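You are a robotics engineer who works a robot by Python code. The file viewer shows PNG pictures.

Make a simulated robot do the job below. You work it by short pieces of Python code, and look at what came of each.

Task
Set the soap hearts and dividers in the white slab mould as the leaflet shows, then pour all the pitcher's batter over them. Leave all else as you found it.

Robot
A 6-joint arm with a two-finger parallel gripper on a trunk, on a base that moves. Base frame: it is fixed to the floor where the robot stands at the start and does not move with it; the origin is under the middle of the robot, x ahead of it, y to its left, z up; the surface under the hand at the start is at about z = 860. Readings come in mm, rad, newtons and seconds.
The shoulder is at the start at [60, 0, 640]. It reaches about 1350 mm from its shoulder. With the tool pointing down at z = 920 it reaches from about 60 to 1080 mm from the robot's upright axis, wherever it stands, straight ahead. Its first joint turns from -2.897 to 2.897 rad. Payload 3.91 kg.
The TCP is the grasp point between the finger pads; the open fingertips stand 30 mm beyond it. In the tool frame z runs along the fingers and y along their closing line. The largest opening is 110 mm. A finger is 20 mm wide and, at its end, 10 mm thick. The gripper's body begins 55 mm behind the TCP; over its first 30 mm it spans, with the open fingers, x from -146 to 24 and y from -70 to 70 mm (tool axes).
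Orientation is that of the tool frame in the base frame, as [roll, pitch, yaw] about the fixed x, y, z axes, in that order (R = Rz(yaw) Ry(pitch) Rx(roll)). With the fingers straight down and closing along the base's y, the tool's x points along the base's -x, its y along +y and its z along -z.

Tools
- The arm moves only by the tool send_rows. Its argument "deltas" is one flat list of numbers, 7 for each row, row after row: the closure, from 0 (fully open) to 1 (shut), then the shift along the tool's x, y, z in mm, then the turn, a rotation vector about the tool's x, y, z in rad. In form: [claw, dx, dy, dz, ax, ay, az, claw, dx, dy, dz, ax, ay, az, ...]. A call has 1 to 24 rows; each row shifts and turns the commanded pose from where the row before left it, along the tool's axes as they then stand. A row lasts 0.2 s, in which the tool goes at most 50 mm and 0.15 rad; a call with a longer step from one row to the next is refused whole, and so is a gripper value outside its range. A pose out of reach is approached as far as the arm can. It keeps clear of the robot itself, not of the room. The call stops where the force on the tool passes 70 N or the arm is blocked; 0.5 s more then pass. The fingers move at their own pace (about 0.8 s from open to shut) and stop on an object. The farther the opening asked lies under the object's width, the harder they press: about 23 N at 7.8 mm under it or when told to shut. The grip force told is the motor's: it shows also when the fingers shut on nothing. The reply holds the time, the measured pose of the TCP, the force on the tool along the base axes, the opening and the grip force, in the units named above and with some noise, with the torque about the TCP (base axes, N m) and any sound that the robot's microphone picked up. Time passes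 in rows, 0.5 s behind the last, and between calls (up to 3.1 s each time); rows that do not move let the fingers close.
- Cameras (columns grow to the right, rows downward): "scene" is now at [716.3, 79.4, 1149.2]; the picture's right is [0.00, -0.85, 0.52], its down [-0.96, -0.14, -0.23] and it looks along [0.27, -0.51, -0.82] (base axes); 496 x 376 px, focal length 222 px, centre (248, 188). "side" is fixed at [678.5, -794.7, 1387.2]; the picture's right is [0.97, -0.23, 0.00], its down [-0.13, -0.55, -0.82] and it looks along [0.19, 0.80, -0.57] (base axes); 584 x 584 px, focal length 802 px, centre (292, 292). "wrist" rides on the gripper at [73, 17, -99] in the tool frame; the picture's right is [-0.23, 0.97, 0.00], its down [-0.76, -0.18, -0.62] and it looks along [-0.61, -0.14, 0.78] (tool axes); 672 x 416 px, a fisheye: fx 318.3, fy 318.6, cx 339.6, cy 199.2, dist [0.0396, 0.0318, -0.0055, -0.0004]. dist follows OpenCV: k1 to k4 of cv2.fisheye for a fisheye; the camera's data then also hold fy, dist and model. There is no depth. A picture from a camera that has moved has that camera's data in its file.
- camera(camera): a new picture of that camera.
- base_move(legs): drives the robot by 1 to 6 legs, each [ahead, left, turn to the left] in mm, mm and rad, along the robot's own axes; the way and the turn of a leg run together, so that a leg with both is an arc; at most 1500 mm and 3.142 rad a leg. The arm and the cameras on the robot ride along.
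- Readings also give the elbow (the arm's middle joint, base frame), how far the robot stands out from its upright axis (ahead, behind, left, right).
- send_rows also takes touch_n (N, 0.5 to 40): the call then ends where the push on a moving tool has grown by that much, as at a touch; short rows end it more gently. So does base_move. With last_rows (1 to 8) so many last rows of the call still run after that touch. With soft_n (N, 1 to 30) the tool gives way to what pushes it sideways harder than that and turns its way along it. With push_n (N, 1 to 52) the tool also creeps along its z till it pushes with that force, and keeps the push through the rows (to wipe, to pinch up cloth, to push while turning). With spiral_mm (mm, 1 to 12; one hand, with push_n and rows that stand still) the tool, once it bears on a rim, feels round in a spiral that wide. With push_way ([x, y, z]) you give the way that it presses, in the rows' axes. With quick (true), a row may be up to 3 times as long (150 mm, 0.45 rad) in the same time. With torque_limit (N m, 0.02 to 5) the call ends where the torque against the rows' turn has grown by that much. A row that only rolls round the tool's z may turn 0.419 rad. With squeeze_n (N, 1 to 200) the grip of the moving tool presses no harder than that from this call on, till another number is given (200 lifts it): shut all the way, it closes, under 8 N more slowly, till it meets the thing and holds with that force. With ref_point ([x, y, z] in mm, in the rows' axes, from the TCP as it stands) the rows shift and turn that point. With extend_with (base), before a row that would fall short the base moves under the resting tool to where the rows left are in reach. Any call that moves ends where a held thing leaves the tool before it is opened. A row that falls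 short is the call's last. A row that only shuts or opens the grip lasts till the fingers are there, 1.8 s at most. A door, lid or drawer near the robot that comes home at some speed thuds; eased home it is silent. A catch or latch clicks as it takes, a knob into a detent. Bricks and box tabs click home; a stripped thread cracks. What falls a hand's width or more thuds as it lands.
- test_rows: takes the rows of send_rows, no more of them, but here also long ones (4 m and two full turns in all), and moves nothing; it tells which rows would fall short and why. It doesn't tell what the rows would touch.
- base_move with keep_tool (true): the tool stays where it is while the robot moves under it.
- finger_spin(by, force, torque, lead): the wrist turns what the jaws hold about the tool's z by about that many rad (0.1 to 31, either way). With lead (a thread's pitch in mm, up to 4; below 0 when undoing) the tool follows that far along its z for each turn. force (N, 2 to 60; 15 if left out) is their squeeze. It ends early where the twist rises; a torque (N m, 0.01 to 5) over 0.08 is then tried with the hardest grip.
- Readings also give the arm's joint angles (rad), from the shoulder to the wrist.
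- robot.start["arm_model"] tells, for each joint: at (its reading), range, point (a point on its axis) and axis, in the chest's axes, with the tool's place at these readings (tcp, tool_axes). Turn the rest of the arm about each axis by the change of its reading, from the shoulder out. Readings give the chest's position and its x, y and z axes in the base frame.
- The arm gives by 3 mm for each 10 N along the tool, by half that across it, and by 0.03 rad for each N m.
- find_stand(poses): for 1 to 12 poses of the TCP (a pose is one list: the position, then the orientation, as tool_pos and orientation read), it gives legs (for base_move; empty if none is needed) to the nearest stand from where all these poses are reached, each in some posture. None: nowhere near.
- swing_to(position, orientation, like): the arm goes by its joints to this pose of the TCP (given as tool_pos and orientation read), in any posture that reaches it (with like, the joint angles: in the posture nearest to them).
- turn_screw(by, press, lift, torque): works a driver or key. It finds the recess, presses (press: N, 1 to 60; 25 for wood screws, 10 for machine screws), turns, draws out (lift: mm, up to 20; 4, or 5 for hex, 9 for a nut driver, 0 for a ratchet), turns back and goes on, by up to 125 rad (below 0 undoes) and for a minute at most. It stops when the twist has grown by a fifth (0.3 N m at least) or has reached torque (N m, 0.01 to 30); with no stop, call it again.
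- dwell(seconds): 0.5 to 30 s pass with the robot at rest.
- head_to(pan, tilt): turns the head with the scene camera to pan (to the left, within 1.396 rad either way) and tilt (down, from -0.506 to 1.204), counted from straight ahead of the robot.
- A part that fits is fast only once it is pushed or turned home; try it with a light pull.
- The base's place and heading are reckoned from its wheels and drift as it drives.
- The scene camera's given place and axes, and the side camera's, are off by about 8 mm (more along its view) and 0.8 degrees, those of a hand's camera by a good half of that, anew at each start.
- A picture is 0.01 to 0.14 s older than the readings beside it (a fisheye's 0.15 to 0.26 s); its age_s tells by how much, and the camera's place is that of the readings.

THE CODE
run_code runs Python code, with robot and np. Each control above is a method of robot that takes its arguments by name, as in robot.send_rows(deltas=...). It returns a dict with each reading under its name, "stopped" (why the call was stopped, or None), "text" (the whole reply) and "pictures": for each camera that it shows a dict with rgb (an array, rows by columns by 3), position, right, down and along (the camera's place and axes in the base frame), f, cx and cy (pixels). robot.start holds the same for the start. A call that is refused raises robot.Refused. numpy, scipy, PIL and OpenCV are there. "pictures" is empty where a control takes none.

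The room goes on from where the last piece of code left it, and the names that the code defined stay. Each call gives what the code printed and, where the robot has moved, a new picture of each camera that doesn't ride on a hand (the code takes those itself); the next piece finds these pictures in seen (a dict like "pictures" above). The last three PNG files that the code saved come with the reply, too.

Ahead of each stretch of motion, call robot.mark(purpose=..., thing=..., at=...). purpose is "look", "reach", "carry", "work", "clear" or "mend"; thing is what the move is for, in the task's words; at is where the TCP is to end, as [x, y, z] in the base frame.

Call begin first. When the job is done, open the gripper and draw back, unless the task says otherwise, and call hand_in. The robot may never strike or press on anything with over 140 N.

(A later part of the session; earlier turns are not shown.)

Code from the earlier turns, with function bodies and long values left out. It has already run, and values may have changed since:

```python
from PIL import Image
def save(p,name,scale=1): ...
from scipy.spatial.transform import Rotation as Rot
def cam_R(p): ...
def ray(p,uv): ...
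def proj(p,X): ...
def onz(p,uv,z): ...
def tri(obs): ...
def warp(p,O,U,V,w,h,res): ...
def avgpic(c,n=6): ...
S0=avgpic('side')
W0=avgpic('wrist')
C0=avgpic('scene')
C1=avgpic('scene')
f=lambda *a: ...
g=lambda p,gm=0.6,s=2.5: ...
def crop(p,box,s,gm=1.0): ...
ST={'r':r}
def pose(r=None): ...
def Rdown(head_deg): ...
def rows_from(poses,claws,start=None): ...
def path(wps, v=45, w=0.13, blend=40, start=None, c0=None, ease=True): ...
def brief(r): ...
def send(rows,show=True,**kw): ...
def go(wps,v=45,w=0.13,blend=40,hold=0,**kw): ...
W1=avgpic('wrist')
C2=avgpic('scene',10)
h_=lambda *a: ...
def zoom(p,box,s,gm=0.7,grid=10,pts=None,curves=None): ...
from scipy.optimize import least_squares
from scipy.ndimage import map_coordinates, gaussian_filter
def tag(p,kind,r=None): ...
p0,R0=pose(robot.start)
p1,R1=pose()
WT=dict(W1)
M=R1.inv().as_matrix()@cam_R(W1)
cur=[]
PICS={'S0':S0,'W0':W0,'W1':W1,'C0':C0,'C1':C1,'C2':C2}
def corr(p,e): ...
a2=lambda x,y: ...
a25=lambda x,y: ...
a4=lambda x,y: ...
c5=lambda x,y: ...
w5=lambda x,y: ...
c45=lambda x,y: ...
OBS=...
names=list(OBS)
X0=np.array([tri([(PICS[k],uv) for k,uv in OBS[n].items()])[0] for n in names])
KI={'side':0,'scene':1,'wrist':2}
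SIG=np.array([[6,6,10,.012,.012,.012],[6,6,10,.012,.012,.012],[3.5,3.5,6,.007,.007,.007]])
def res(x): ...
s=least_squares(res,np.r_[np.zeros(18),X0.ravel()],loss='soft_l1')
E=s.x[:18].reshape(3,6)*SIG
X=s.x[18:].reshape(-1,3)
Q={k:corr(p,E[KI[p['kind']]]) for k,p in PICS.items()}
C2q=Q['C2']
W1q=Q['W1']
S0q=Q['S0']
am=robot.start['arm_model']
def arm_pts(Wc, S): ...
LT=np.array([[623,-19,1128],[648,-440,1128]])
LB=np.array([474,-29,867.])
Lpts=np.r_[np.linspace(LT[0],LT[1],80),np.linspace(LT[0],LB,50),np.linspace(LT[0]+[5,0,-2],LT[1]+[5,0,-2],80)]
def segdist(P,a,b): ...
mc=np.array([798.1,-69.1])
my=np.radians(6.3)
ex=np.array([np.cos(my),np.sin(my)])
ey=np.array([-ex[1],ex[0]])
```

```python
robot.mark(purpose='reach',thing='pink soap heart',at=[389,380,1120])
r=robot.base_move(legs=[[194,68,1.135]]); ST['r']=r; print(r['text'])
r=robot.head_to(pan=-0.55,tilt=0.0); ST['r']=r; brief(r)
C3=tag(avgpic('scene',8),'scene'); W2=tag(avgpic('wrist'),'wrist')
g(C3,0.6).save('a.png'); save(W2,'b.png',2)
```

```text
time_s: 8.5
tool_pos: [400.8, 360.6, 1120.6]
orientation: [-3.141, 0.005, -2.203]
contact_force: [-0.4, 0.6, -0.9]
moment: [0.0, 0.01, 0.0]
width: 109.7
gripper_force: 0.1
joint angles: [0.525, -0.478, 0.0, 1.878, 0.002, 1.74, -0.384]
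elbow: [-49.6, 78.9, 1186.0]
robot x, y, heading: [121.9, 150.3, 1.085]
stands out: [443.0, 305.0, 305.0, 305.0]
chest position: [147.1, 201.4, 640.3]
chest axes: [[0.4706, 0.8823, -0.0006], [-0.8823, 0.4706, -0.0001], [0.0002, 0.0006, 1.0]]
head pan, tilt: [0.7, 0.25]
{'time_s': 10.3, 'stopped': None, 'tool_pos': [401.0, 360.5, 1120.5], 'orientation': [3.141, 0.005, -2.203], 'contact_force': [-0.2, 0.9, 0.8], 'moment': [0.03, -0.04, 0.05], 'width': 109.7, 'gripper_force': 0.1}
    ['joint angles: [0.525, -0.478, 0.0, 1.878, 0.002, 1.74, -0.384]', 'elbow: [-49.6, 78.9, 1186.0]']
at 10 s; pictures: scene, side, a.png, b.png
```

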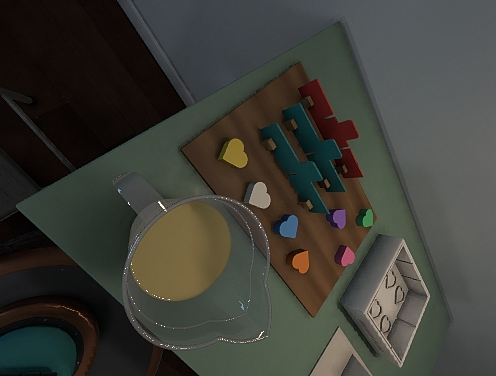

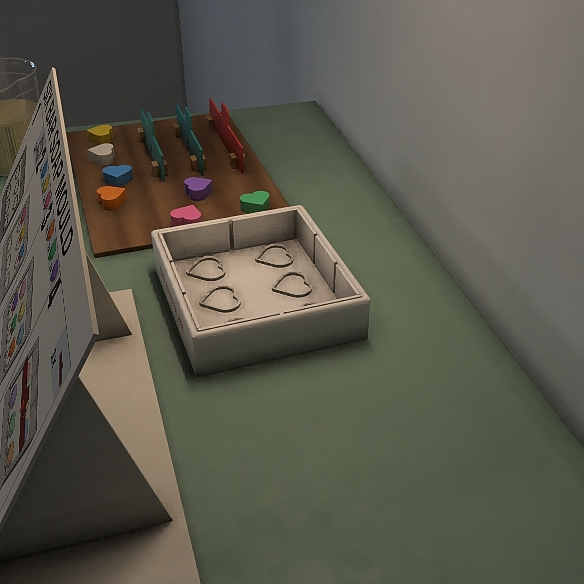

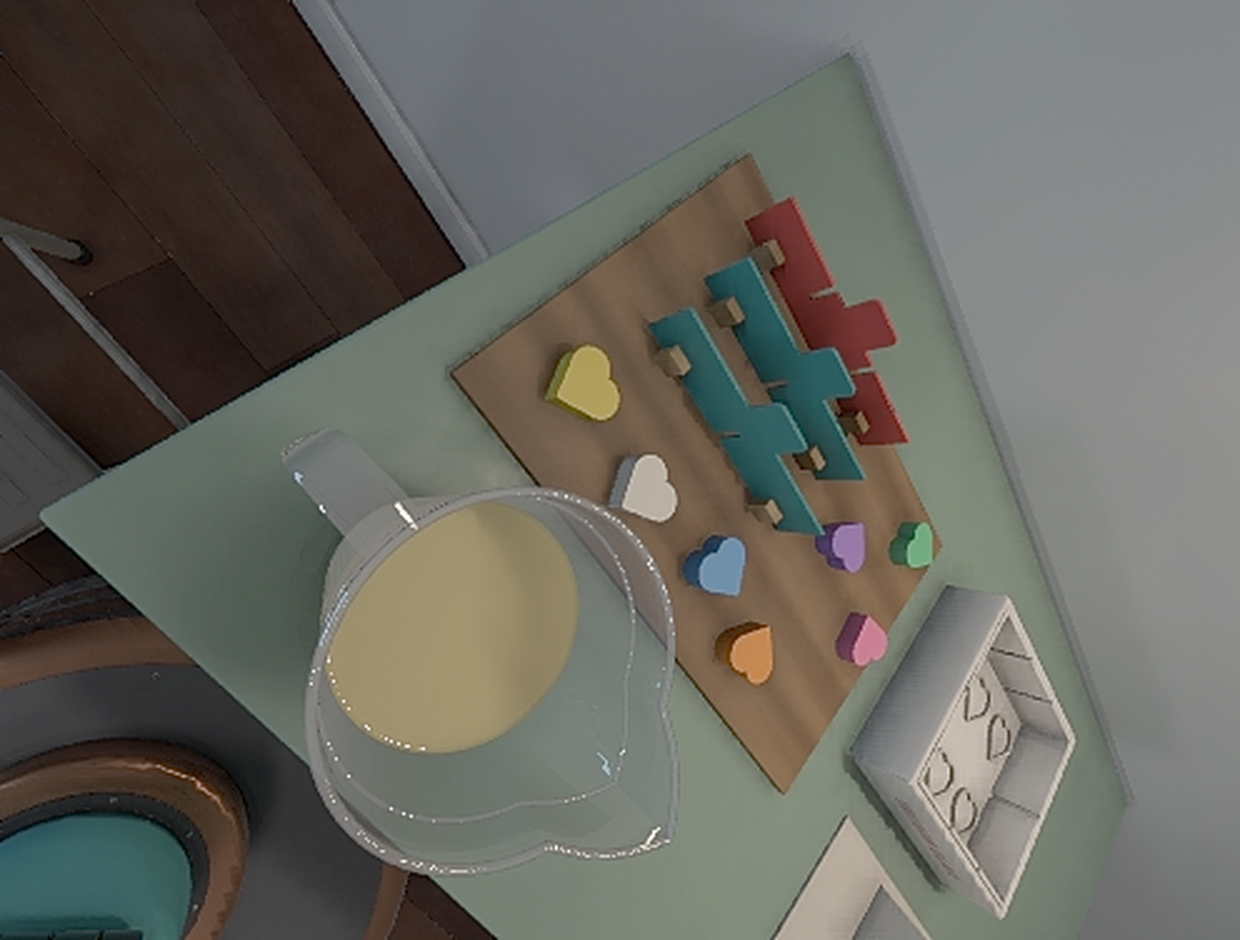

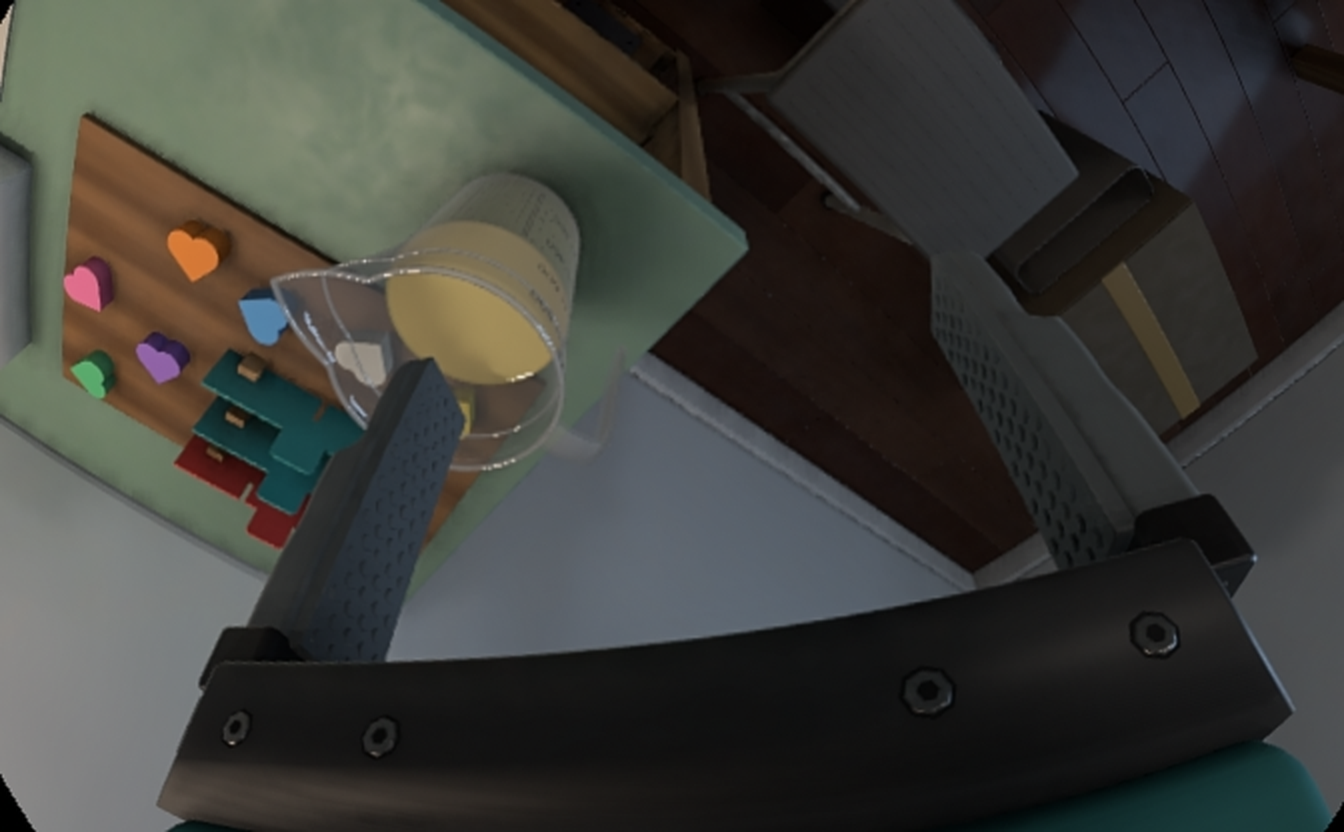

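```python
for p_ in (S0,W0,W1,C0,C1,C2): p_['ep']=0
for p_ in (C3,W2): p_['ep']=1
PICS.update(C3=C3,W2=W2)
for n,uv in dict(mFL=a25(915,789),mBL=a25(1006,597),mBR=a25(1078,741),mFR=a25(1002,917),bFR=a25(787,792),bBR=a25(942,546),bFL=a25(452,372),foot=a25(847,817),tipY=a25(556,396),tipW=a25(619,505),tipB=a25(738,595),tipO=a25(770,623),tipP=a25(865,614),tipV=a25(864,525),tipG=a25(928,566),t1L=a25(695,310),t1R=a25(824,534),t2L=a25(754,257),t2R=a25(863,478),rL=a25(794,198),rR=a25(907,441)).items(): OBS[n]['C3']=uv
for n,uv in dict(bFR=a2(84,114),tipO=a2(193,282),tipP=a2(99,311),tipV=a2(160,384),t1R=a2(201,383),t2R=a2(194,432),rR=a2(175,463)).items(): OBS[n]['W2']=uv
OBS['tipB'].pop('W0'); OBS['bFL'].pop('C2')
OBS['tFL']={'C2':c45(342,458),'C3':a25(41,513),'W2':a2(748,249)}
def drift(p,d):
    if p.get('ep',1)==1: return p
    q=dict(p); R=Rot.from_rotvec([0,0,d[2]]); o=np.array([120,150,0.])
    q['position']=R.apply(p['position']-o)+o+[d[0],d[1],0]
    for k in ('right','down','along'): q[k]=R.apply(p[k])
    return q
SIG=np.array([[6,6,12,.012,.012,.012],[6,6,12,.012,.012,.012],[3.5,3.5,7,.007,.007,.007]]); SD=np.array([5,5,.01])
def cams(x,pics=None):
    E=x[:18].reshape(3,6)*SIG; return {k:drift(corr(p,E[KI[p['kind']]]),x[18:21]*SD) for k,p in (pics or PICS).items()}
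names=list(OBS); x0=np.r_[s.x[:18],0,0,0]; Q=cams(x0)
X0=np.array([tri([(Q[k],uv) for k,uv in OBS[n].items()])[0] for n in names])
def res(x):
    X=x[21:].reshape(-1,3); Q=cams(x); o=[x[:21]]
    for n,Xi in zip(names,X):
        for k,uv in OBS[n].items(): o.append((proj(Q[k],Xi)[0]-uv)/0.6)
    return np.concatenate(o)
s=least_squares(res,np.r_[x0,X0.ravel()],loss='soft_l1')
E=s.x[:18].reshape(3,6)*SIG; print(E[:,:3],np.degrees(E[:,3:]),s.x[18:21]*SD*[1,1,57.3]); X=s.x[21:].reshape(-1,3); Q=cams(s.x); PT=dict(zip(names,X))
for n,Xi in zip(names,X): print(n,Xi.round(1),{k:(proj(Q[k],Xi)[0]-uv).round(1).tolist() for k,uv in OBS[n].items()})
```

```text
[[-2.81 -9.86  0.97]
 [-1.51 -2.01 18.28]
 [-0.62 -5.13  8.22]] [[-1.12 -0.19 -0.03]
 [-0.86 -0.67 -0.39]
 [ 0.29  0.21 -0.16]] [-0.24 -5.08 -1.61]
mFL [692.    1.1 915.2] {'S0': [-0.5, -1.7], 'W0': [0.0, -0.2], 'C0': [1.1, -0.2], 'C3': [-1.2, -1.4]}
mBL [874.   16.3 913.3] {'S0': [0.1, 0.1], 'W0': [0.6, -0.2], 'C0': [0.1, 0.1], 'C3': [0.5, 0.1]}
mBR [ 891.9 -189.6  913.6] {'S0': [0.1, -0.3], 'W0': [-0.4, -0.0], 'C0': [0.3, 0.1], 'C3': [-1.1, -0.6]}
mFR [ 709.3 -204.1  913.7] {'S0': [0.1, -0.1], 'W0': [0.2, -0.5], 'C0': [0.1, -0.3], 'C3': [-0.0, 1.0]}
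bFR [623.5  41.9 866.8] {'S0': [0.1, 0.2], 'W0': [-0.5, -0.1], 'C0': [-0.5, -0.2], 'C3': [-1.6, 1.0], 'W2': [-0.3, 0.8]}
bBR [881.4  58.9 868.1] {'W0': [0.1, 0.1], 'C0': [0.0, -0.1], 'C3': [-0.2, 0.2]}
bFL [601.6 411.1 866.2] {'W0': [0.1, -0.6], 'C1': [0.2, 0.1], 'C3': [0.7, -0.5]}
foot [659.8 -38.2 864.2] {'S0': [-0.2, 0.0], 'W0': [0.9, -0.4], 'C0': [0.3, -0.3], 'C3': [0.4, 0.3]}
lTL [ 617.9  -39.9 1128.6] {'S0': [0.0, -0.1], 'W0': [-0.0, -0.0]}
lBL [468.1 -45.3 869.5] {'W0': [0.0, -0.3], 'C2': [0.0, -0.3]}
tipY [634.  373.5 883.4] {'S0': [0.1, -0.0], 'W0': [0.0, 0.2], 'C1': [-0.1, 0.1], 'C2': [0.3, 0.2], 'C3': [0.0, 0.1]}
tipW [631.3 303.1 881.9] {'S0': [0.6, 1.4], 'W0': [0.1, -0.2], 'C1': [-0.2, 0.2], 'C2': [-0.7, -0.1], 'C3': [0.1, 0.3]}
tipB [666.5 203.6 884.5] {'S0': [-0.2, 0.2], 'C1': [-0.0, -0.0], 'C3': [0.3, -0.1]}
tipO [674.7 168.  885. ] {'S0': [0.4, 0.2], 'W0': [-0.1, 0.1], 'C1': [-0.4, 0.2], 'W1': [-1.4, -0.0], 'C3': [0.1, 1.2], 'W2': [-0.2, 0.6]}
tipG [838.5  78.  884.4] {'S0': [-0.1, 0.8], 'W0': [-0.1, 0.8], 'C0': [-0.3, 0.4], 'C3': [0.8, -0.4]}
tipP [754.4 100.9 884.2] {'S0': [0.1, 0.2], 'W0': [0.2, 0.0], 'C0': [0.1, 0.2], 'C3': [1.1, 0.5], 'W2': [1.8, 0.3]}
tipV [790.1 161.3 884.9] {'S0': [-0.2, 0.3], 'W0': [0.4, 0.1], 'C3': [-0.0, -0.4], 'W2': [-0.8, -0.2]}
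t1L [719.  372.6 908.5] {'S0': [-0.1, -0.3], 'W0': [-0.5, 0.8], 'C1': [0.3, 0.9], 'C2': [-0.3, -0.4], 'C3': [-1.1, -0.4]}
t1R [730.6 204.2 907.7] {'S0': [-0.5, -0.6], 'C1': [0.1, -0.5], 'W0': [-0.1, -0.7], 'C3': [-0.3, -0.1], 'W2': [0.1, -0.0]}
t2L [774.1 377.2 907.7] {'S0': [-0.0, -0.6], 'W0': [0.1, 0.2], 'C1': [0.3, -0.2], 'C3': [-2.1, 0.2]}
t2R [785.8 208.5 907.4] {'S0': [0.4, -0.2], 'W0': [0.3, -0.6], 'C3': [0.6, -0.1], 'W2': [-0.2, -0.8]}
rL [827.9 390.9 908. ] {'S0': [0.0, -0.2], 'W0': [0.0, 0.4], 'C3': [-0.8, 0.2]}
rR [840.4 200.5 907.6] {'S0': [-0.1, 0.7], 'W0': [0.3, 0.3], 'C3': [0.2, 0.4], 'W2': [0.2, 0.2]}
tFL [440.4 447.4 857.5] {'C2': [1.0, -0.1], 'C3': [-0.4, 0.0], 'W2': [-1.0, 0.2]}
at 10 s; pictures: none, as the robot has not moved
```

```python
def heart2d(rr,c,L,off=0,n=14):
    # tip along +x ; origin midway between tip and lobe tops; returns points, outward normals
    x0=-(L+rr)/2+rr; tip=np.array([x0+L,0.]); C=np.array([x0,c]); d=tip-C; D=np.hypot(*d); a0=np.arctan2(d[1],d[0])+np.arccos(rr/D)
    a1=np.pi+np.arcsin(min(c/rr,1))
    nn=np.array([np.cos(a0),np.sin(a0)]); T=C+rr*nn
    ts=np.linspace(0.12,0.97,n//2+1); A=tip+(T-tip)*ts[:,None]; NA=np.tile(nn,(len(ts),1))
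    an=np.linspace(a0+0.08,a1-0.22,n); NB=np.c_[np.cos(an),np.sin(an)]; B=C+rr*NB
    Pp=np.r_[A,B]; N=np.r_[NA,NB]; Pp=Pp+off*N
    return np.r_[Pp,(Pp*[1,-1])[::-1]],np.r_[N,(N*[1,-1])[::-1]]
def rot2(a): return np.array([[np.cos(a),-np.sin(a)],[np.sin(a),np.cos(a)]])
def heart3d(x,y,th,z,shape,off=0):
    Pp,N=heart2d(*shape,off); R=rot2(th); Pp=Pp@R.T+[x,y]; N=N@R.T
    return np.c_[Pp,np.full(len(Pp),z)],np.c_[-N[:,1],N[:,0],np.zeros(len(N))]
def fimg(p):
    if '_f' not in p: p['_f']=gaussian_filter(np.asarray(p['rgb'],float),(0.5,0.5,0))
    return p['_f']
def edges(p,q,X,T,R=2.5,mode='step',thr=4):
    uv=proj(q,X); t=proj(q,X+0.3*T)-uv; t/=np.linalg.norm(t,axis=1,keepdims=True)+1e-9; n=np.c_[-t[:,1],t[:,0]]
    ss=np.arange(-R-0.5,R+0.51,0.125); im=fimg(p); H,Wd=im.shape[:2]; prof=0
    for dt in (-0.7,0,0.7):
        pp=uv[:,None]+n[:,None]*ss[None,:,None]+t[:,None]*dt
        prof=prof+np.stack([map_coordinates(im[...,k],[pp[...,1],pp[...,0]],order=3 if False else 1,mode='nearest') for k in range(3)],-1)/3
    if mode=='step': gmag=np.linalg.norm(prof[:,8:]-prof[:,:-8],axis=-1)
    elif mode=='dark': l=prof.mean(-1); gmag=(np.percentile(l,80,axis=1)[:,None]-l)[:,4:-4]
    else: l=prof.mean(-1); gmag=(l[:,8:]-l[:,:-8])*(1 if mode=='up' else -1)
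    sc=ss[4:-4]; gs=gaussian_filter(gmag,(0,2.0),mode='nearest'); i=(gs*np.exp(-0.5*(sc/(1.3*R))**2)).argmax(1)
    off=np.zeros(len(X)); ok=np.zeros(len(X),bool)
    for j,ii in enumerate(i):
        while 0<ii<len(sc)-1 and max(gs[j,ii-1],gs[j,ii+1])>gs[j,ii]: ii+=1 if gs[j,ii+1]>gs[j,ii-1] else -1
        if 0<ii<len(sc)-1 and gs[j,ii]>thr:
            a,b,c=gs[j,ii-1:ii+2]; off[j]=sc[ii]+0.125*0.5*(a-c)/(a-2*b+c-1e-9); ok[j]=True
    m=uv+n*off[:,None]; ok&=(m[:,0]>2)&(m[:,0]<Wd-3)&(m[:,1]>2)&(m[:,1]<H-3)
    return m,n,ok
shape0=np.array([12.4,8.3,25.8]); HZ=884.5
H0={'Y':(PT['tipY'],168),'W':(PT['tipW'],171),'B':(PT['tipB'],-93),'O':(PT['tipO'],16),'G':(PT['tipG'],-80),'P':(PT['tipP'],55),'V':(PT['tipV'],15)}
HP={k:np.r_[t[:2]-19*np.array([np.cos(np.radians(a)),np.sin(np.radians(a))]),np.radians(a)] for k,(t,a) in H0.items()}
def showh(k,box,sc,name,gm=0.7):
    zoom(PICS[k],box,sc,gm,curves=[proj(Q[k],heart3d(*v,HZ,shape0)[0]) for v in HP.values()]).save(name)
showh('S0',(70,110,290,230),5,'a.png'); showh('W0',(320,50,620,280),4,'b.png'); showh('C3',(200,120,390,290),6,'c.png')
```

```text
at 10 s; pictures: a.png, b.png, c.png
```

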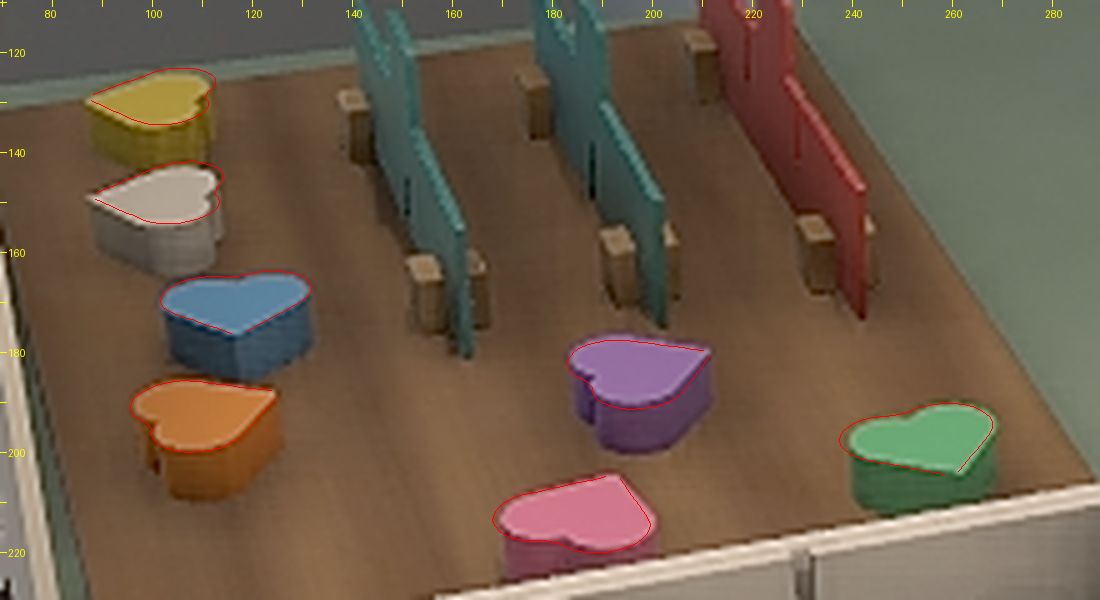

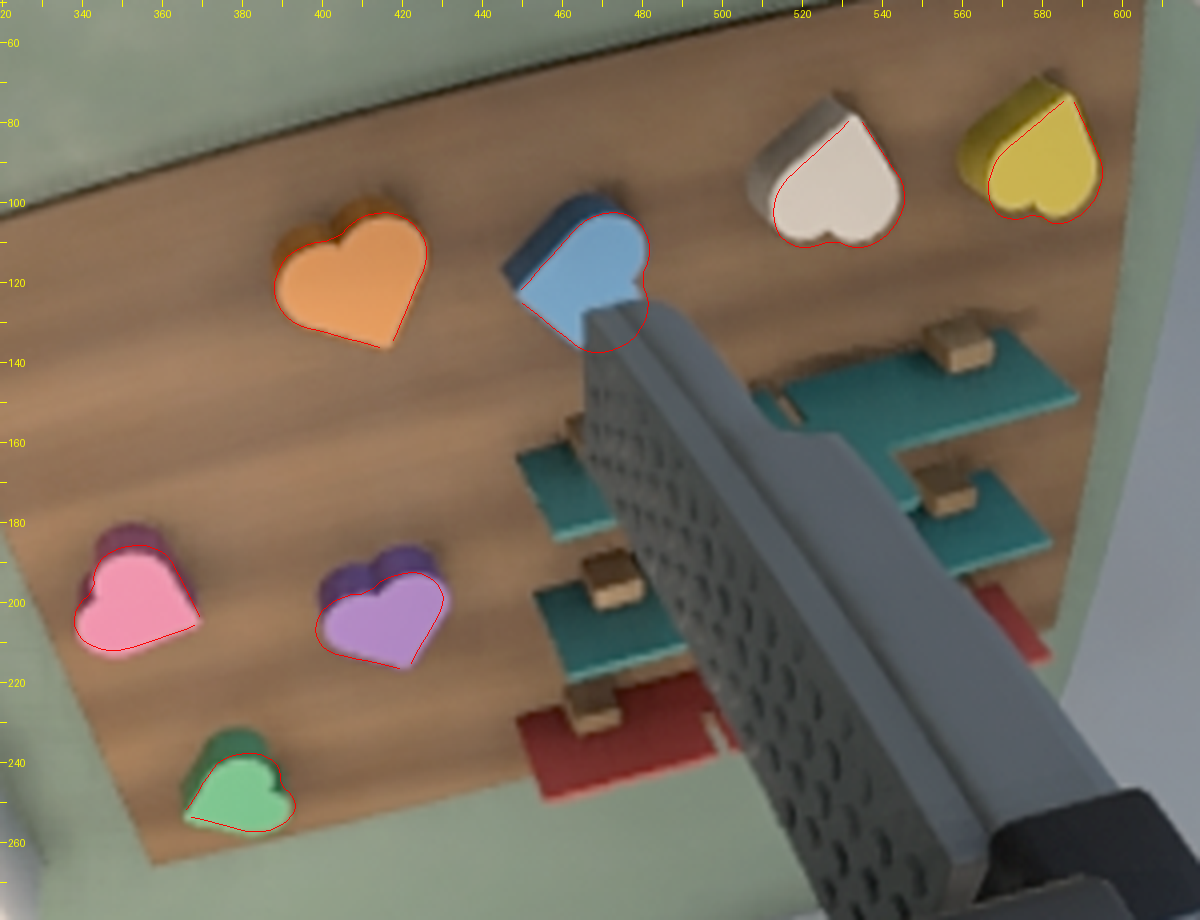

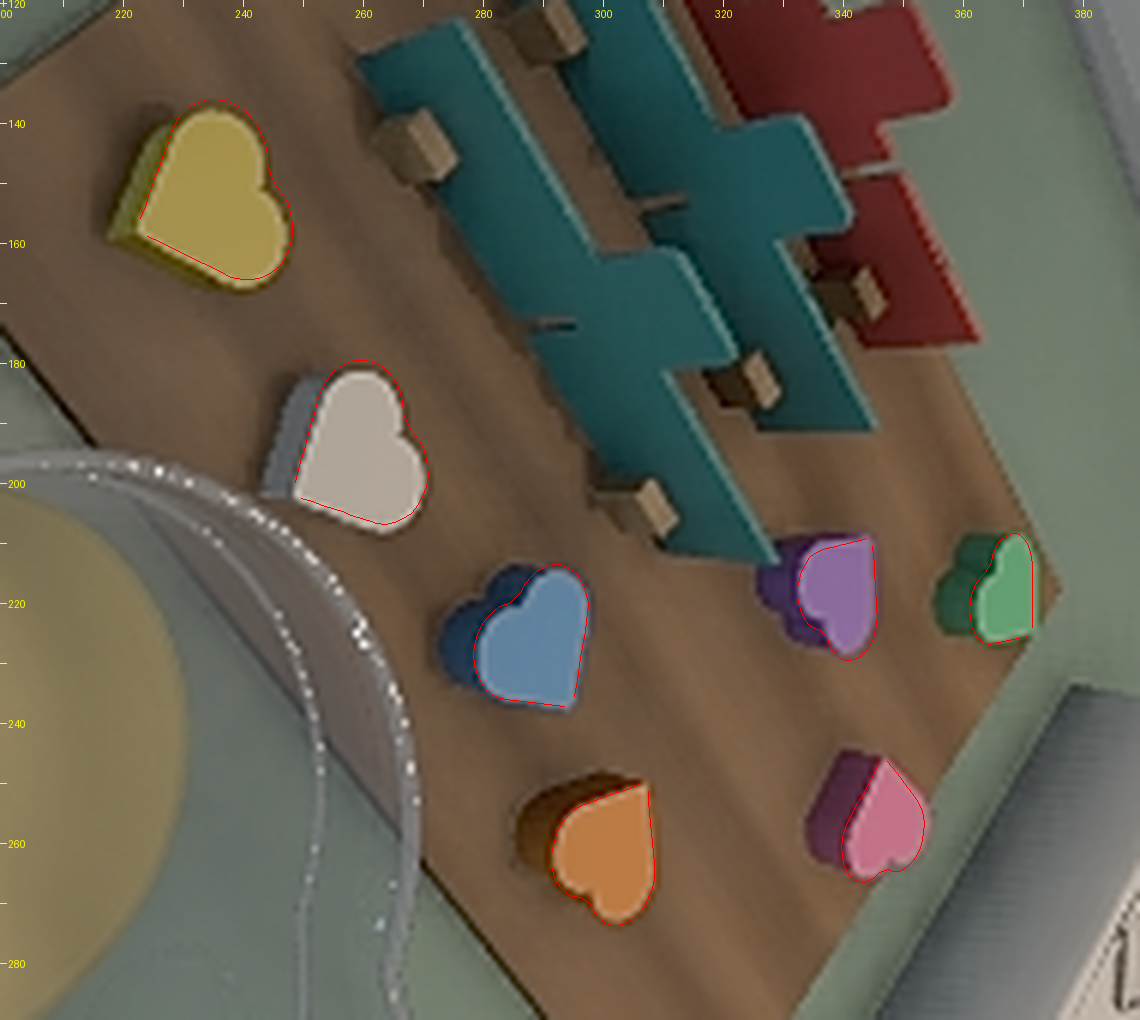

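```python
PV={};PR={}
def addp(n,v,sd,mu=None):
    v=np.atleast_1d(np.array(v,float)); PV[n]=v; PR[n]=(v.copy() if mu is None else np.broadcast_to(np.array(mu,float),v.shape).copy(),np.broadcast_to(np.array(sd,float),v.shape).copy())
for k,i in KI.items(): addp('cam_'+k,E[i],SIG[i],0); addp('f_'+k,1,0.002)
addp('drift0',s.x[18:21]*SD,[8,8,.03],0)
def addpic(k,p,sp=0.3,sr=0.0008):
    PICS[k]=p; p.setdefault('ep',1); addp('pic_'+k,np.zeros(6),[sp]*3+[sr]*3)
for k,p in list(PICS.items()): addpic(k,p)
def cam(k,V=None):
    V=V or PV; p=PICS[k]; q=corr(p,V['cam_'+p['kind']]+V['pic_'+k]); q['f']=p['f']*V['f_'+p['kind']][0]
    if 'fy' in p: q['fy']=p['fy']*V['f_'+p['kind']][0]
    if p['ep']==0: q=drift(q,V['drift0'])
    return q
addp('shape',shape0,2); addp('hz',HZ,5)
for k,v in HP.items(): addp('h'+k,v,[10,10,.3])
addp('mould',[791.8,-94.1,np.radians(4.8)],[10,10,.1]); addp('pitch',[40.5,62.],3); addp('seat',[0.,866.5,1.5,3.5],[3,4,1,1]) # x offset, mid z, inner, outer offset
def mpt(V,a,b,z):
    m=V['mould']; return np.r_[m[:2]+rot2(m[2])@[a,b],z]
def c_heart(h): return lambda V,q:heart3d(*V['h'+h],V['hz'][0],V['shape'])
def c_seat(i,j):
    def fn(V,q):
        c=mpt(V,i*V['pitch'][0]+V['seat'][0],j*V['pitch'][1],0); X,T=heart3d(c[0],c[1],V['mould'][2]+np.pi,V['seat'][1],V['shape'])
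        N=np.c_[T[:,1],-T[:,0],0*T[:,0]]; v=q['position']-X; v/=np.linalg.norm(v,axis=1,keepdims=True); fc=(N*v).sum(1)
        return X+N*np.where(fc>0,V['seat'][3],V['seat'][2])[:,None],T,np.abs(fc)>0.2
    return fn
TERMS=[]  # dicts: pic, fn, deps, mode, sd, mask
def term(pic,fn,deps,mode='step',sd=0.35,mask=None,name=''): TERMS.append(dict(pic=pic,fn=fn,deps=deps,mode=mode,sd=sd,mask=mask,name=name))
for k,hs in dict(S0='YWBOGPV',W0='YWOGPV',C0='GP',C1='YWB',C2='YW',C3='YWBOGPV',W2='OPVG').items():
    for h in hs: term(k,c_heart(h),['h'+h,'hz','shape'],name='h'+h)
for k,ss in dict(C0=[(1,0),(1,-1),(-1,0),(-1,-1)],S0=[(1,1),(1,0),(-1,1),(-1,0)],W0=[(1,0),(1,-1)]).items():
    for ij in ss: term(k,c_seat(*ij),['mould','pitch','seat','shape'],'dark',0.6,name='seat%d%d'%ij)
PTS=[]
for n in names:
    if not n.startswith('tip'):
        addp('pt'+n,PT[n],30)
        for k,uv in OBS[n].items(): PTS.append(dict(pic=k,fn=(lambda n:lambda V,q:V['pt'+n])(n),deps=['pt'+n],uv=np.array(uv),sd=0.8,name=n))
def measure(R=2.5,terms=None):
    for t in (TERMS if terms is None else terms):
        q=cam(t['pic']); o=t['fn'](PV,q); m,n,ok=edges(PICS[t['pic']],q,o[0],o[1],R*t.get('Rs',1),t['mode'])
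        if len(o)>2: ok&=o[2]
        if t['mask'] is not None: ok&=t['mask'](m,o[0])
        t['m'],t['n'],t['ok']=m,n,ok
def tres(t,V):
    q=cam(t['pic'],V)
    if 'uv' in t: return (proj(q,t['fn'](V,q))[0]-t['uv'])/t['sd']
    return (((proj(q,t['fn'](V,q)[0])-t['m'])*t['n']).sum(1)/t['sd'])[t['ok']]
def solve(free=None,terms=None,it=4):
    free=[n for n in PV if free is None or n in free]; idx={};N=0
    for n in free: idx[n]=np.arange(N,N+len(PV[n])); N+=len(PV[n])
    for _ in range(it):
        A=np.zeros((N,N));b=np.zeros(N)
        for n in free:
            mu,sd=PR[n]; A[idx[n],idx[n]]+=1/sd**2; b[idx[n]]+=(PV[n]-mu)/sd**2
        for t in (TERMS+PTS if terms is None else terms):
            p=PICS[t['pic']]; dp=[d for d in t['deps']+['cam_'+p['kind'],'f_'+p['kind'],'pic_'+t['pic']]+(['drift0'] if p['ep']==0 else []) if d in idx]
            if not dp: continue
            r0=tres(t,PV)
            if len(r0)==0: continue
            J=[];I=[];Jc=None
            for d in dp:
                for a in range(len(PV[d])):
                    V=dict(PV); V[d]=PV[d].copy(); e=min(PR[d][1][a]*1e-3,1e-3); V[d][a]+=e; J.append((tres(t,V)-r0)/e); I.append(idx[d][a])
            J=np.array(J).T; wt=1/(1+(r0/1.5)**2)
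            if 'uv' not in t: wt=wt*min(1,12/len(r0))
            A[np.ix_(I,I)]+=J.T@(J*wt[:,None]); b[I]+=J.T@(wt*r0)
        dx=-np.linalg.solve(A,b)
        for n in free: PV[n]=PV[n]+dx[idx[n]]
    sd=np.sqrt(np.diag(np.linalg.inv(A))); return {n:sd[idx[n]] for n in free}
def rep(SDs,ns):
    for n in ns:
        k=np.ones(len(PV[n]))
        if n.startswith(('cam','pic')): k[3:]=57.3
        elif len(k)==3 and (n[0] in 'hd' or n=='mould'): k[2]=57.3
        print(n,PV[n]*k,'+-',SDs[n]*k if n in SDs else '')
import time; t0=time.time()
for R_ in (3,2,1.5):
    measure(R_); SDs=solve(it=2)
print(time.time()-t0)
rep(SDs,['cam_side','cam_scene','cam_wrist','f_scene','f_wrist','drift0','shape','hz','mould','pitch','seat']+['h'+h for h in HP])
print([(t['pic'],t['name'],int(t['ok'].sum()),round(float(np.sqrt(np.mean(tres(t,PV)**2))*t['sd']),2)) for t in TERMS])
def showt(k,box,sc,name,gm=0.7,extra=None):
    q=cam(k); ts=[t for t in TERMS if t['pic']==k]
    zoom(PICS[k],box,sc,gm,curves=[proj(q,t['fn'](PV,q)[0]) for t in ts]+[proj(q,e) for e in (extra or [])]).save(name)
showt('C0',(150,85,340,290),5,'a.png'); showt('S0',(140,190,380,380),5,'b.png')
```

```text
4.898463487625122
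cam_side [-1.87 -4.38  1.85 -0.88 -0.18  0.12] +- [2.46 1.73 3.87 0.09 0.1  0.08]
cam_scene [-2.49 -3.65 18.48 -0.99 -0.65 -0.14] +- [0.84 1.9  0.68 0.08 0.08 0.07]
cam_wrist [-0.51 -5.23  9.54  0.3   0.28  0.05] +- [1.2  1.3  1.27 0.1  0.07 0.06]
f_scene [1.] +- [0.]
f_wrist [1.] +- [0.]
drift0 [-1.87 -4.69 -1.7 ] +- [1.37 1.64 0.09]
shape [11.82  8.29 25.06] +- [0.08 0.09 0.18]
hz [883.27] +- [1.11]
mould [791.16 -95.73   4.28] +- [3.25 2.26 0.2 ]
pitch [41.91 63.54] +- [0.22 0.44]
seat [ -0.07 871.81   0.86   3.99] +- [2.88 1.22 0.33 0.38]
hY [650.92 369.69 164.83] +- [1.19 1.7  0.67]
hW [648.37 299.77 168.4 ] +- [1.19 1.71 0.61]
hB [666.77 222.23 -94.68] +- [1.23 1.76 0.66]
hO [656.28 163.74  14.89] +- [1.22 1.81 0.69]
hG [836.44  94.88 -78.17] +- [1.7  1.94 0.6 ]
hP [744.39  85.13  58.71] +- [1.45 1.92 0.54]
hV [771.68 158.48  11.21] +- [1.51 1.84 0.85]
[('S0', 'hY', 44, 0.14), ('S0', 'hW', 44, 0.14), ('S0', 'hB', 44, 0.1), ('S0', 'hO', 44, 0.13), ('S0', 'hG', 44, 0.12), ('S0', 'hP', 44, 0.12), ('S0', 'hV', 44, 0.15), ('W0', 'hY', 44, 0.1), ('W0', 'hW', 44, 0.1), ('W0', 'hO', 44, 0.17), ('W0', 'hG', 44, 0.17), ('W0', 'hP', 44, 0.13), ('W0', 'hV', 44, 0.15), ('C0', 'hG', 44, 0.1), ('C0', 'hP', 44, 0.14), ('C1', 'hY', 44, 0.11), ('C1', 'hW', 44, 0.09), ('C1', 'hB', 44, 0.09), ('C2', 'hY', 44, 0.12), ('C2', 'hW', 44, 0.12), ('C3', 'hY', 44, 0.11), ('C3', 'hW', 44, 0.11), ('C3', 'hB', 44, 0.12), ('C3', 'hO', 44, 0.14), ('C3', 'hG', 44, 0.14), ('C3', 'hP', 44, 0.12), ('C3', 'hV', 44, 0.16), ('W2', 'hO', 44, 0.13), ('W2', 'hP', 44, 0.15), ('W2', 'hV', 44, 0.11), ('W2', 'hG', 44, 0.16), ('C0', 'seat10', 30, 0.15), ('C0', 'seat1-1', 39, 0.13), ('C0', 'seat-10', 36, 0.14), ('C0', 'seat-1-1', 37, 0.12), ('S0', 'seat11', 7, 0.22), ('S0', 'seat10', 8, 0.53), ('S0', 'seat-11', 5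, 0.13), ('S0', 'seat-10', 5, 0.49), ('W0', 'seat10', 31, 0.24), ('W0', 'seat1-1', 33, 0.31)]
at 10 s; pictures: a.png, b.png
```

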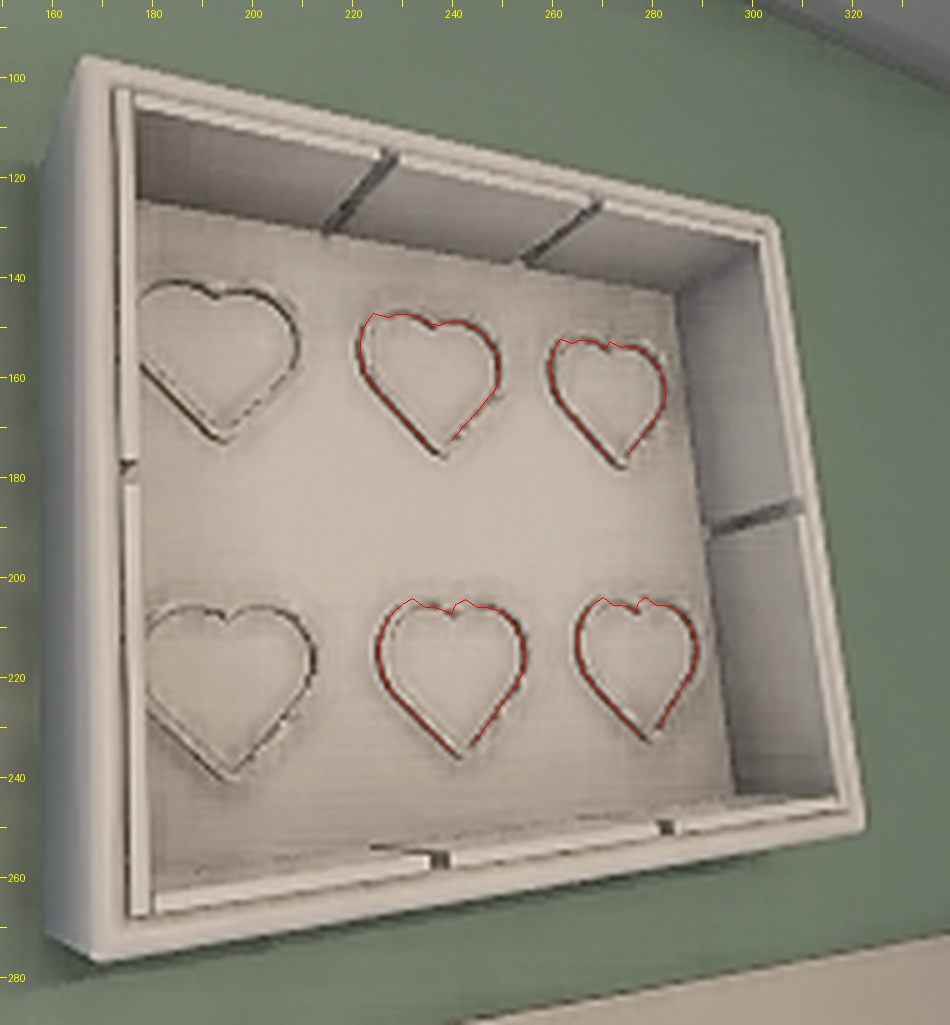

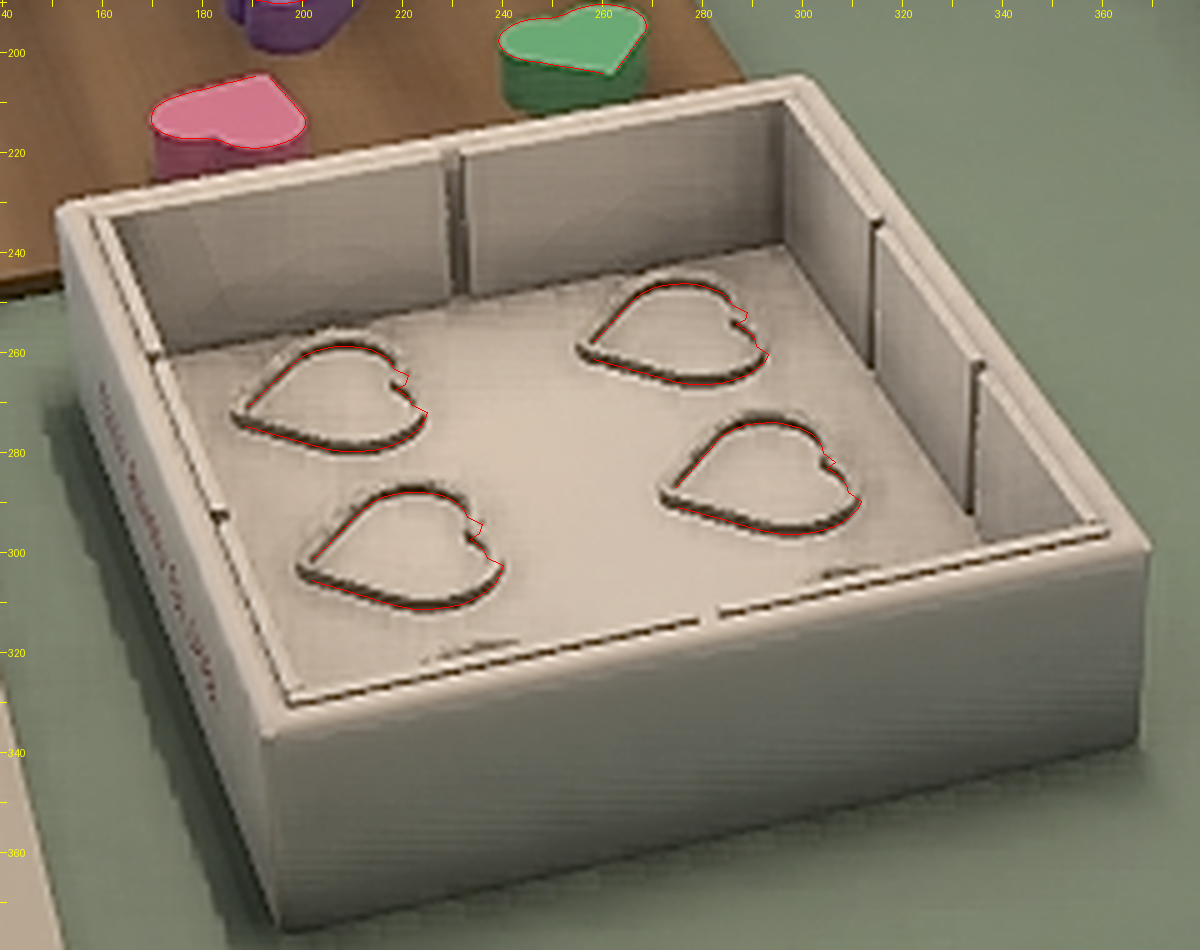

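```python
r=robot.test_rows(deltas=[0,0,0,0,0,0,0]); print(r.keys(), r['text'])
p2,R2=pose()
print(R2.inv().apply(W2['position']-p2),(R2.inv().as_matrix()@cam_R(W2)).T.round(4).tolist())
def totool(q,pp,RR):
    o=dict(q); o['position']=RR.inv().apply(q['position']-pp); o['right'],o['down'],o['along']=(RR.inv().as_matrix()@cam_R(q)).T; return o
WT=totool(corr(W2,PV['cam_wrist']),p2,R2); print(WT['position'])
def ony(p,uv,y):
    d=ray(p,uv); t=(y-p['position'][1])/d[:,1]; return p['position']+d*t[:,None]
def onx(p,uv,x):
    d=ray(p,uv); t=(x-p['position'][0])/d[:,0]; return p['position']+d*t[:,None]
l5=lambda x,y:(90+x/5-.5,160+y/5-.5)
print('right finger',ony(WT,[w5(130,92),w5(131,232),w5(588,780),w5(445,868)],54.85))
print('left finger',ony(WT,[l5(632,95),l5(712,243),l5(305,810),l5(515,850)],-54.85))
print('right outer',onx(WT,[w5(240,85),w5(360,228),w5(450,245),w5(795,685)],10))
print('left outer',onx(WT,[l5(560,108),l5(455,300),l5(390,330),l5(170,762)],10))
S0q=cam('S0'); O=mpt(PV,-93,105,916); Image.fromarray(warp(S0q,O,-np.r_[rot2(PV['mould'][2])@[0,1],0],(0,0,-1),210,58,5)).save('a.png')
Image.fromarray(warp(cam('C3'),O,-np.r_[rot2(PV['mould'][2])@[0,1],0],(0,0,-1),210,58,5)).save('b.png')
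cur=[]
for s_ in (1,-1):
    cur.append(proj(WT,[(10,s_*54.85,z) for z in np.linspace(-55,30,10)]+[(-10,s_*54.85,z) for z in np.linspace(30,-55,10)]))
zoom(W0,(90,100,640,350),2.4,0.55,curves=cur).save('c.png')
```

```text
dict_keys(['stopped', 'text', 'every row is in reach', 'pictures']) every row is in reach
[ 74.43  16.71 -97.66] [[-0.226, 0.9741, -0.0003], [-0.7641, -0.1774, -0.6203], [-0.6042, -0.1399, 0.7843]]
[ 72.78  15.8  -86.93]
right finger [[  9.9   54.85  27.36]
 [ -3.78  54.85  27.45]
 [ 10.01  54.85 -45.79]
 [ -8.8   54.85 -37.1 ]]
left finger [[ 10.36 -54.85  26.32]
 [ -7.39 -54.85  26.48]
 [ 10.04 -54.85 -46.03]
 [ -9.19 -54.85 -37.31]]
right outer [[ 10.    63.81  25.33]
 [ 10.    63.71   2.39]
 [ 10.    68.93  -1.48]
 [ 10.    68.69 -43.51]]
left outer [[ 10.   -63.42  27.76]
 [ 10.   -63.29   1.05]
 [ 10.   -68.97  -1.27]
 [ 10.   -68.81 -42.26]]
at 10 s; pictures: scene, side, a.png, b.png, c.png
```

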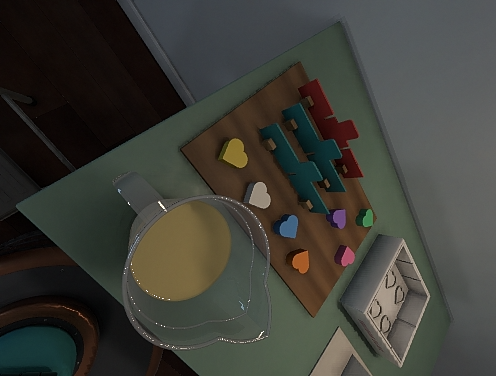

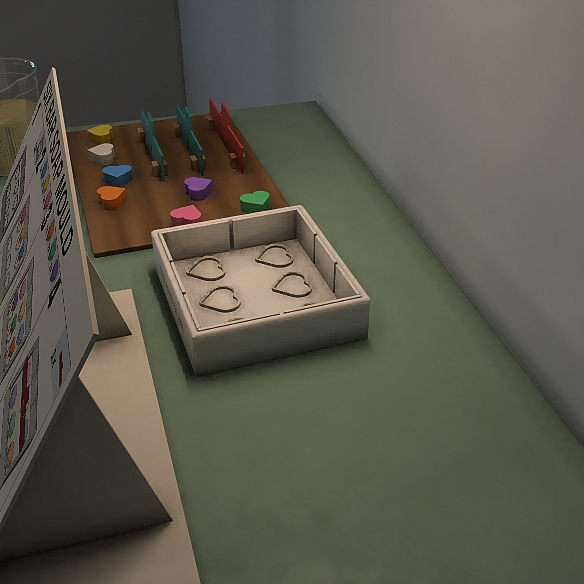

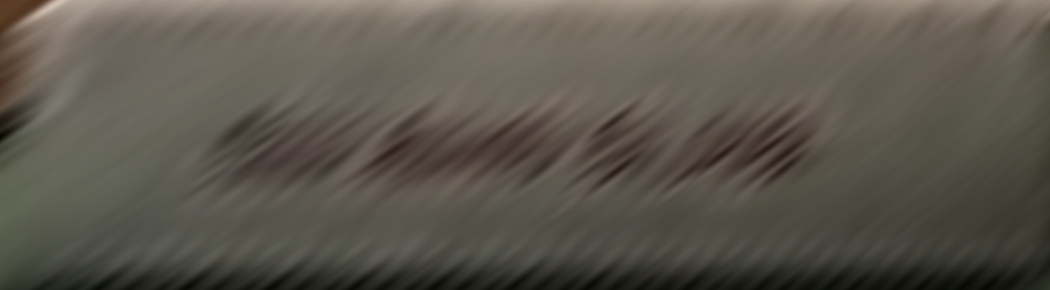

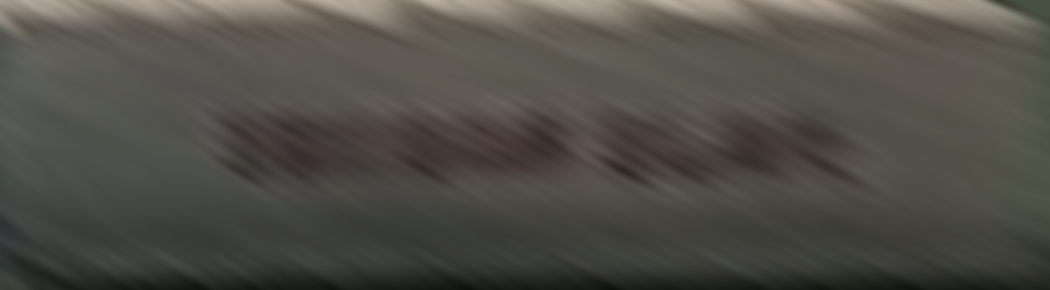

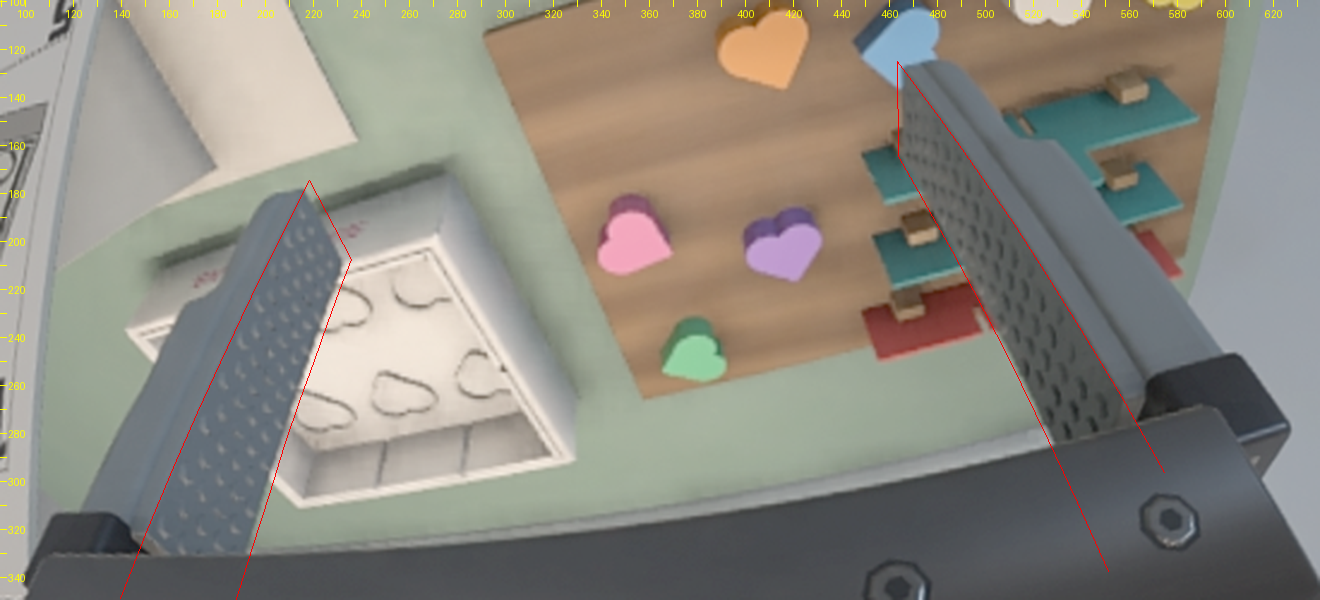

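```python
np.set_printoptions(precision=4,suppress=True)
for i in range(4):
    rr=robot.camera(camera='wrist'); p=rr['pictures']['wrist']; print(p['position'],p['along'],p['right'],p['age_s'])
print(rr['text'],rr['taken'])
print(ST['r']['pictures'].keys(), seen['scene']['position'],C3['position'])
np.set_printoptions(precision=2,suppress=True)
rep(SDs,['pic_'+k for k in PICS])
def fk(q,r=None):
    r=r or ST['r']; T=np.eye(4)
    for a,pt,ax,qq in zip(am['at'],am['point'],am['axis'],q):
        ax=np.array(ax,float)
        if not ax.any(): continue
        Rm=Rot.from_rotvec(ax/np.linalg.norm(ax)*(qq-a)).as_matrix(); Ti=np.eye(4); Ti[:3,:3]=Rm; Ti[:3,3]=pt-Rm@pt; T=T@Ti
    T0=np.eye(4); T0[:3,:3]=np.array(am['tool_axes']).T; T0[:3,3]=am['tcp']; Cc=np.eye(4); Cc[:3,:3]=np.array(r['chest axes']).T; Cc[:3,3]=r['chest position']
    return Cc@T@T0
T=fk(ST['r']['joint angles']); print(T[:3,3],Rot.from_matrix(T[:3,:3]).as_euler('xyz').round(4).tolist())
M0=R0.inv().as_matrix()@cam_R(W0); m0=R0.inv().apply(W0['position']-p0)
Rc=Rot.from_matrix(cam_R(W2)@M0.T); print(W2['position']-Rc.apply(m0),Rc.as_euler('xyz').round(4).tolist())
```

```text
[ 343.3  309.9 1217.8] [ 0.4719  0.4082 -0.7814] [-0.6523  0.7579  0.002 ] 0.187
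[ 343.3  309.9 1217.8] [ 0.4719  0.4082 -0.7814] [-0.6523  0.7579  0.002 ] 0.187
[ 343.3  309.9 1217.8] [ 0.4719  0.4082 -0.7814] [-0.6523  0.7579  0.002 ] 0.187
[ 343.3  309.9 1217.8] [ 0.4719  0.4082 -0.7814] [-0.6523  0.7579  0.002 ] 0.187
taken 
dict_keys([]) [ 509.3  418.2 1165.4] [ 509.3  418.2 1165.4]
pic_S0 [-0.   -0.01  0.   -0.   -0.    0.  ] +- [0.3  0.3  0.3  0.05 0.05 0.05]
pic_W0 [ 0.17 -0.23  0.06  0.03  0.04  0.01] +- [0.29 0.28 0.29 0.04 0.04 0.04]
pic_W1 [0. 0. 0. 0. 0. 0.] +- [0.3  0.3  0.3  0.05 0.05 0.05]
pic_C0 [ 0.18 -0.12  0.08  0.01  0.03  0.  ] +- [0.28 0.28 0.29 0.04 0.04 0.04]
pic_C1 [-0.01  0.06 -0.01 -0.01  0.    0.  ] +- [0.28 0.29 0.29 0.04 0.04 0.04]
pic_C2 [ 0.02 -0.02 -0.01  0.    0.   -0.  ] +- [0.29 0.29 0.29 0.04 0.04 0.04]
pic_C3 [-0.21  0.07 -0.05 -0.01 -0.03 -0.01] +- [0.28 0.28 0.29 0.04 0.04 0.04]
pic_W2 [-0.18  0.19 -0.05 -0.03 -0.03 -0.01] +- [0.29 0.28 0.29 0.04 0.04 0.04]
[ 401.09  357.6  1122.6 ] [3.1398, 0.004, -2.2022]
[ 399.86  359.2  1119.85] [3.1377, 0.0008, -2.2014]
at 10 s; pictures: none, as the robot has not moved
```

```python
prev=None
for i in range(3):
    r=robot.dwell(seconds=0.5); ST['r']=r; pp,RR=pose()
    p=robot.camera(camera='wrist')['pictures']['wrist']; c=robot.camera(camera='scene')['pictures']['scene']
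    print(r['time_s'],r['tool_pos'],r['orientation'],r['joint angles'],p['position'],p['along'].tolist(),c['position'],c['along'].tolist())
    p2_=robot.camera(camera='wrist')['pictures']['wrist']
    print(np.abs(p['rgb'].astype(float)-p2_['rgb']).mean(), None if prev is None else np.abs(p['rgb'].astype(float)-prev).mean()); prev=p['rgb']
```

```text
10.8 [401.0, 360.5, 1120.5] [3.141, 0.005, -2.203] [0.525, -0.478, 0.0, 1.878, 0.002, 1.74, -0.384] [ 343.3  309.9 1217.8] [0.4719, 0.4082, -0.7814] [ 509.3  418.2 1165.4] [0.4235, -0.3057, -0.8527]
2.248017065399878 None
11.3 [401.0, 360.5, 1120.5] [3.141, 0.005, -2.203] [0.525, -0.478, 0.0, 1.878, 0.002, 1.74, -0.384] [ 343.3  309.9 1217.8] [0.4719, 0.4082, -0.7814] [ 509.3  418.2 1165.4] [0.4235, -0.3058, -0.8527]
1.6607786744505495 2.278688759157509
11.8 [401.0, 360.5, 1120.5] [3.141, 0.005, -2.203] [0.525, -0.478, 0.0, 1.878, 0.002, 1.74, -0.384] [ 343.3  309.9 1217.8] [0.472, 0.4082, -0.7814] [ 509.3  418.2 1165.5] [0.4235, -0.3058, -0.8527]
0.8936202686202687 2.850962730845543
at 12 s; pictures: scene, side
```

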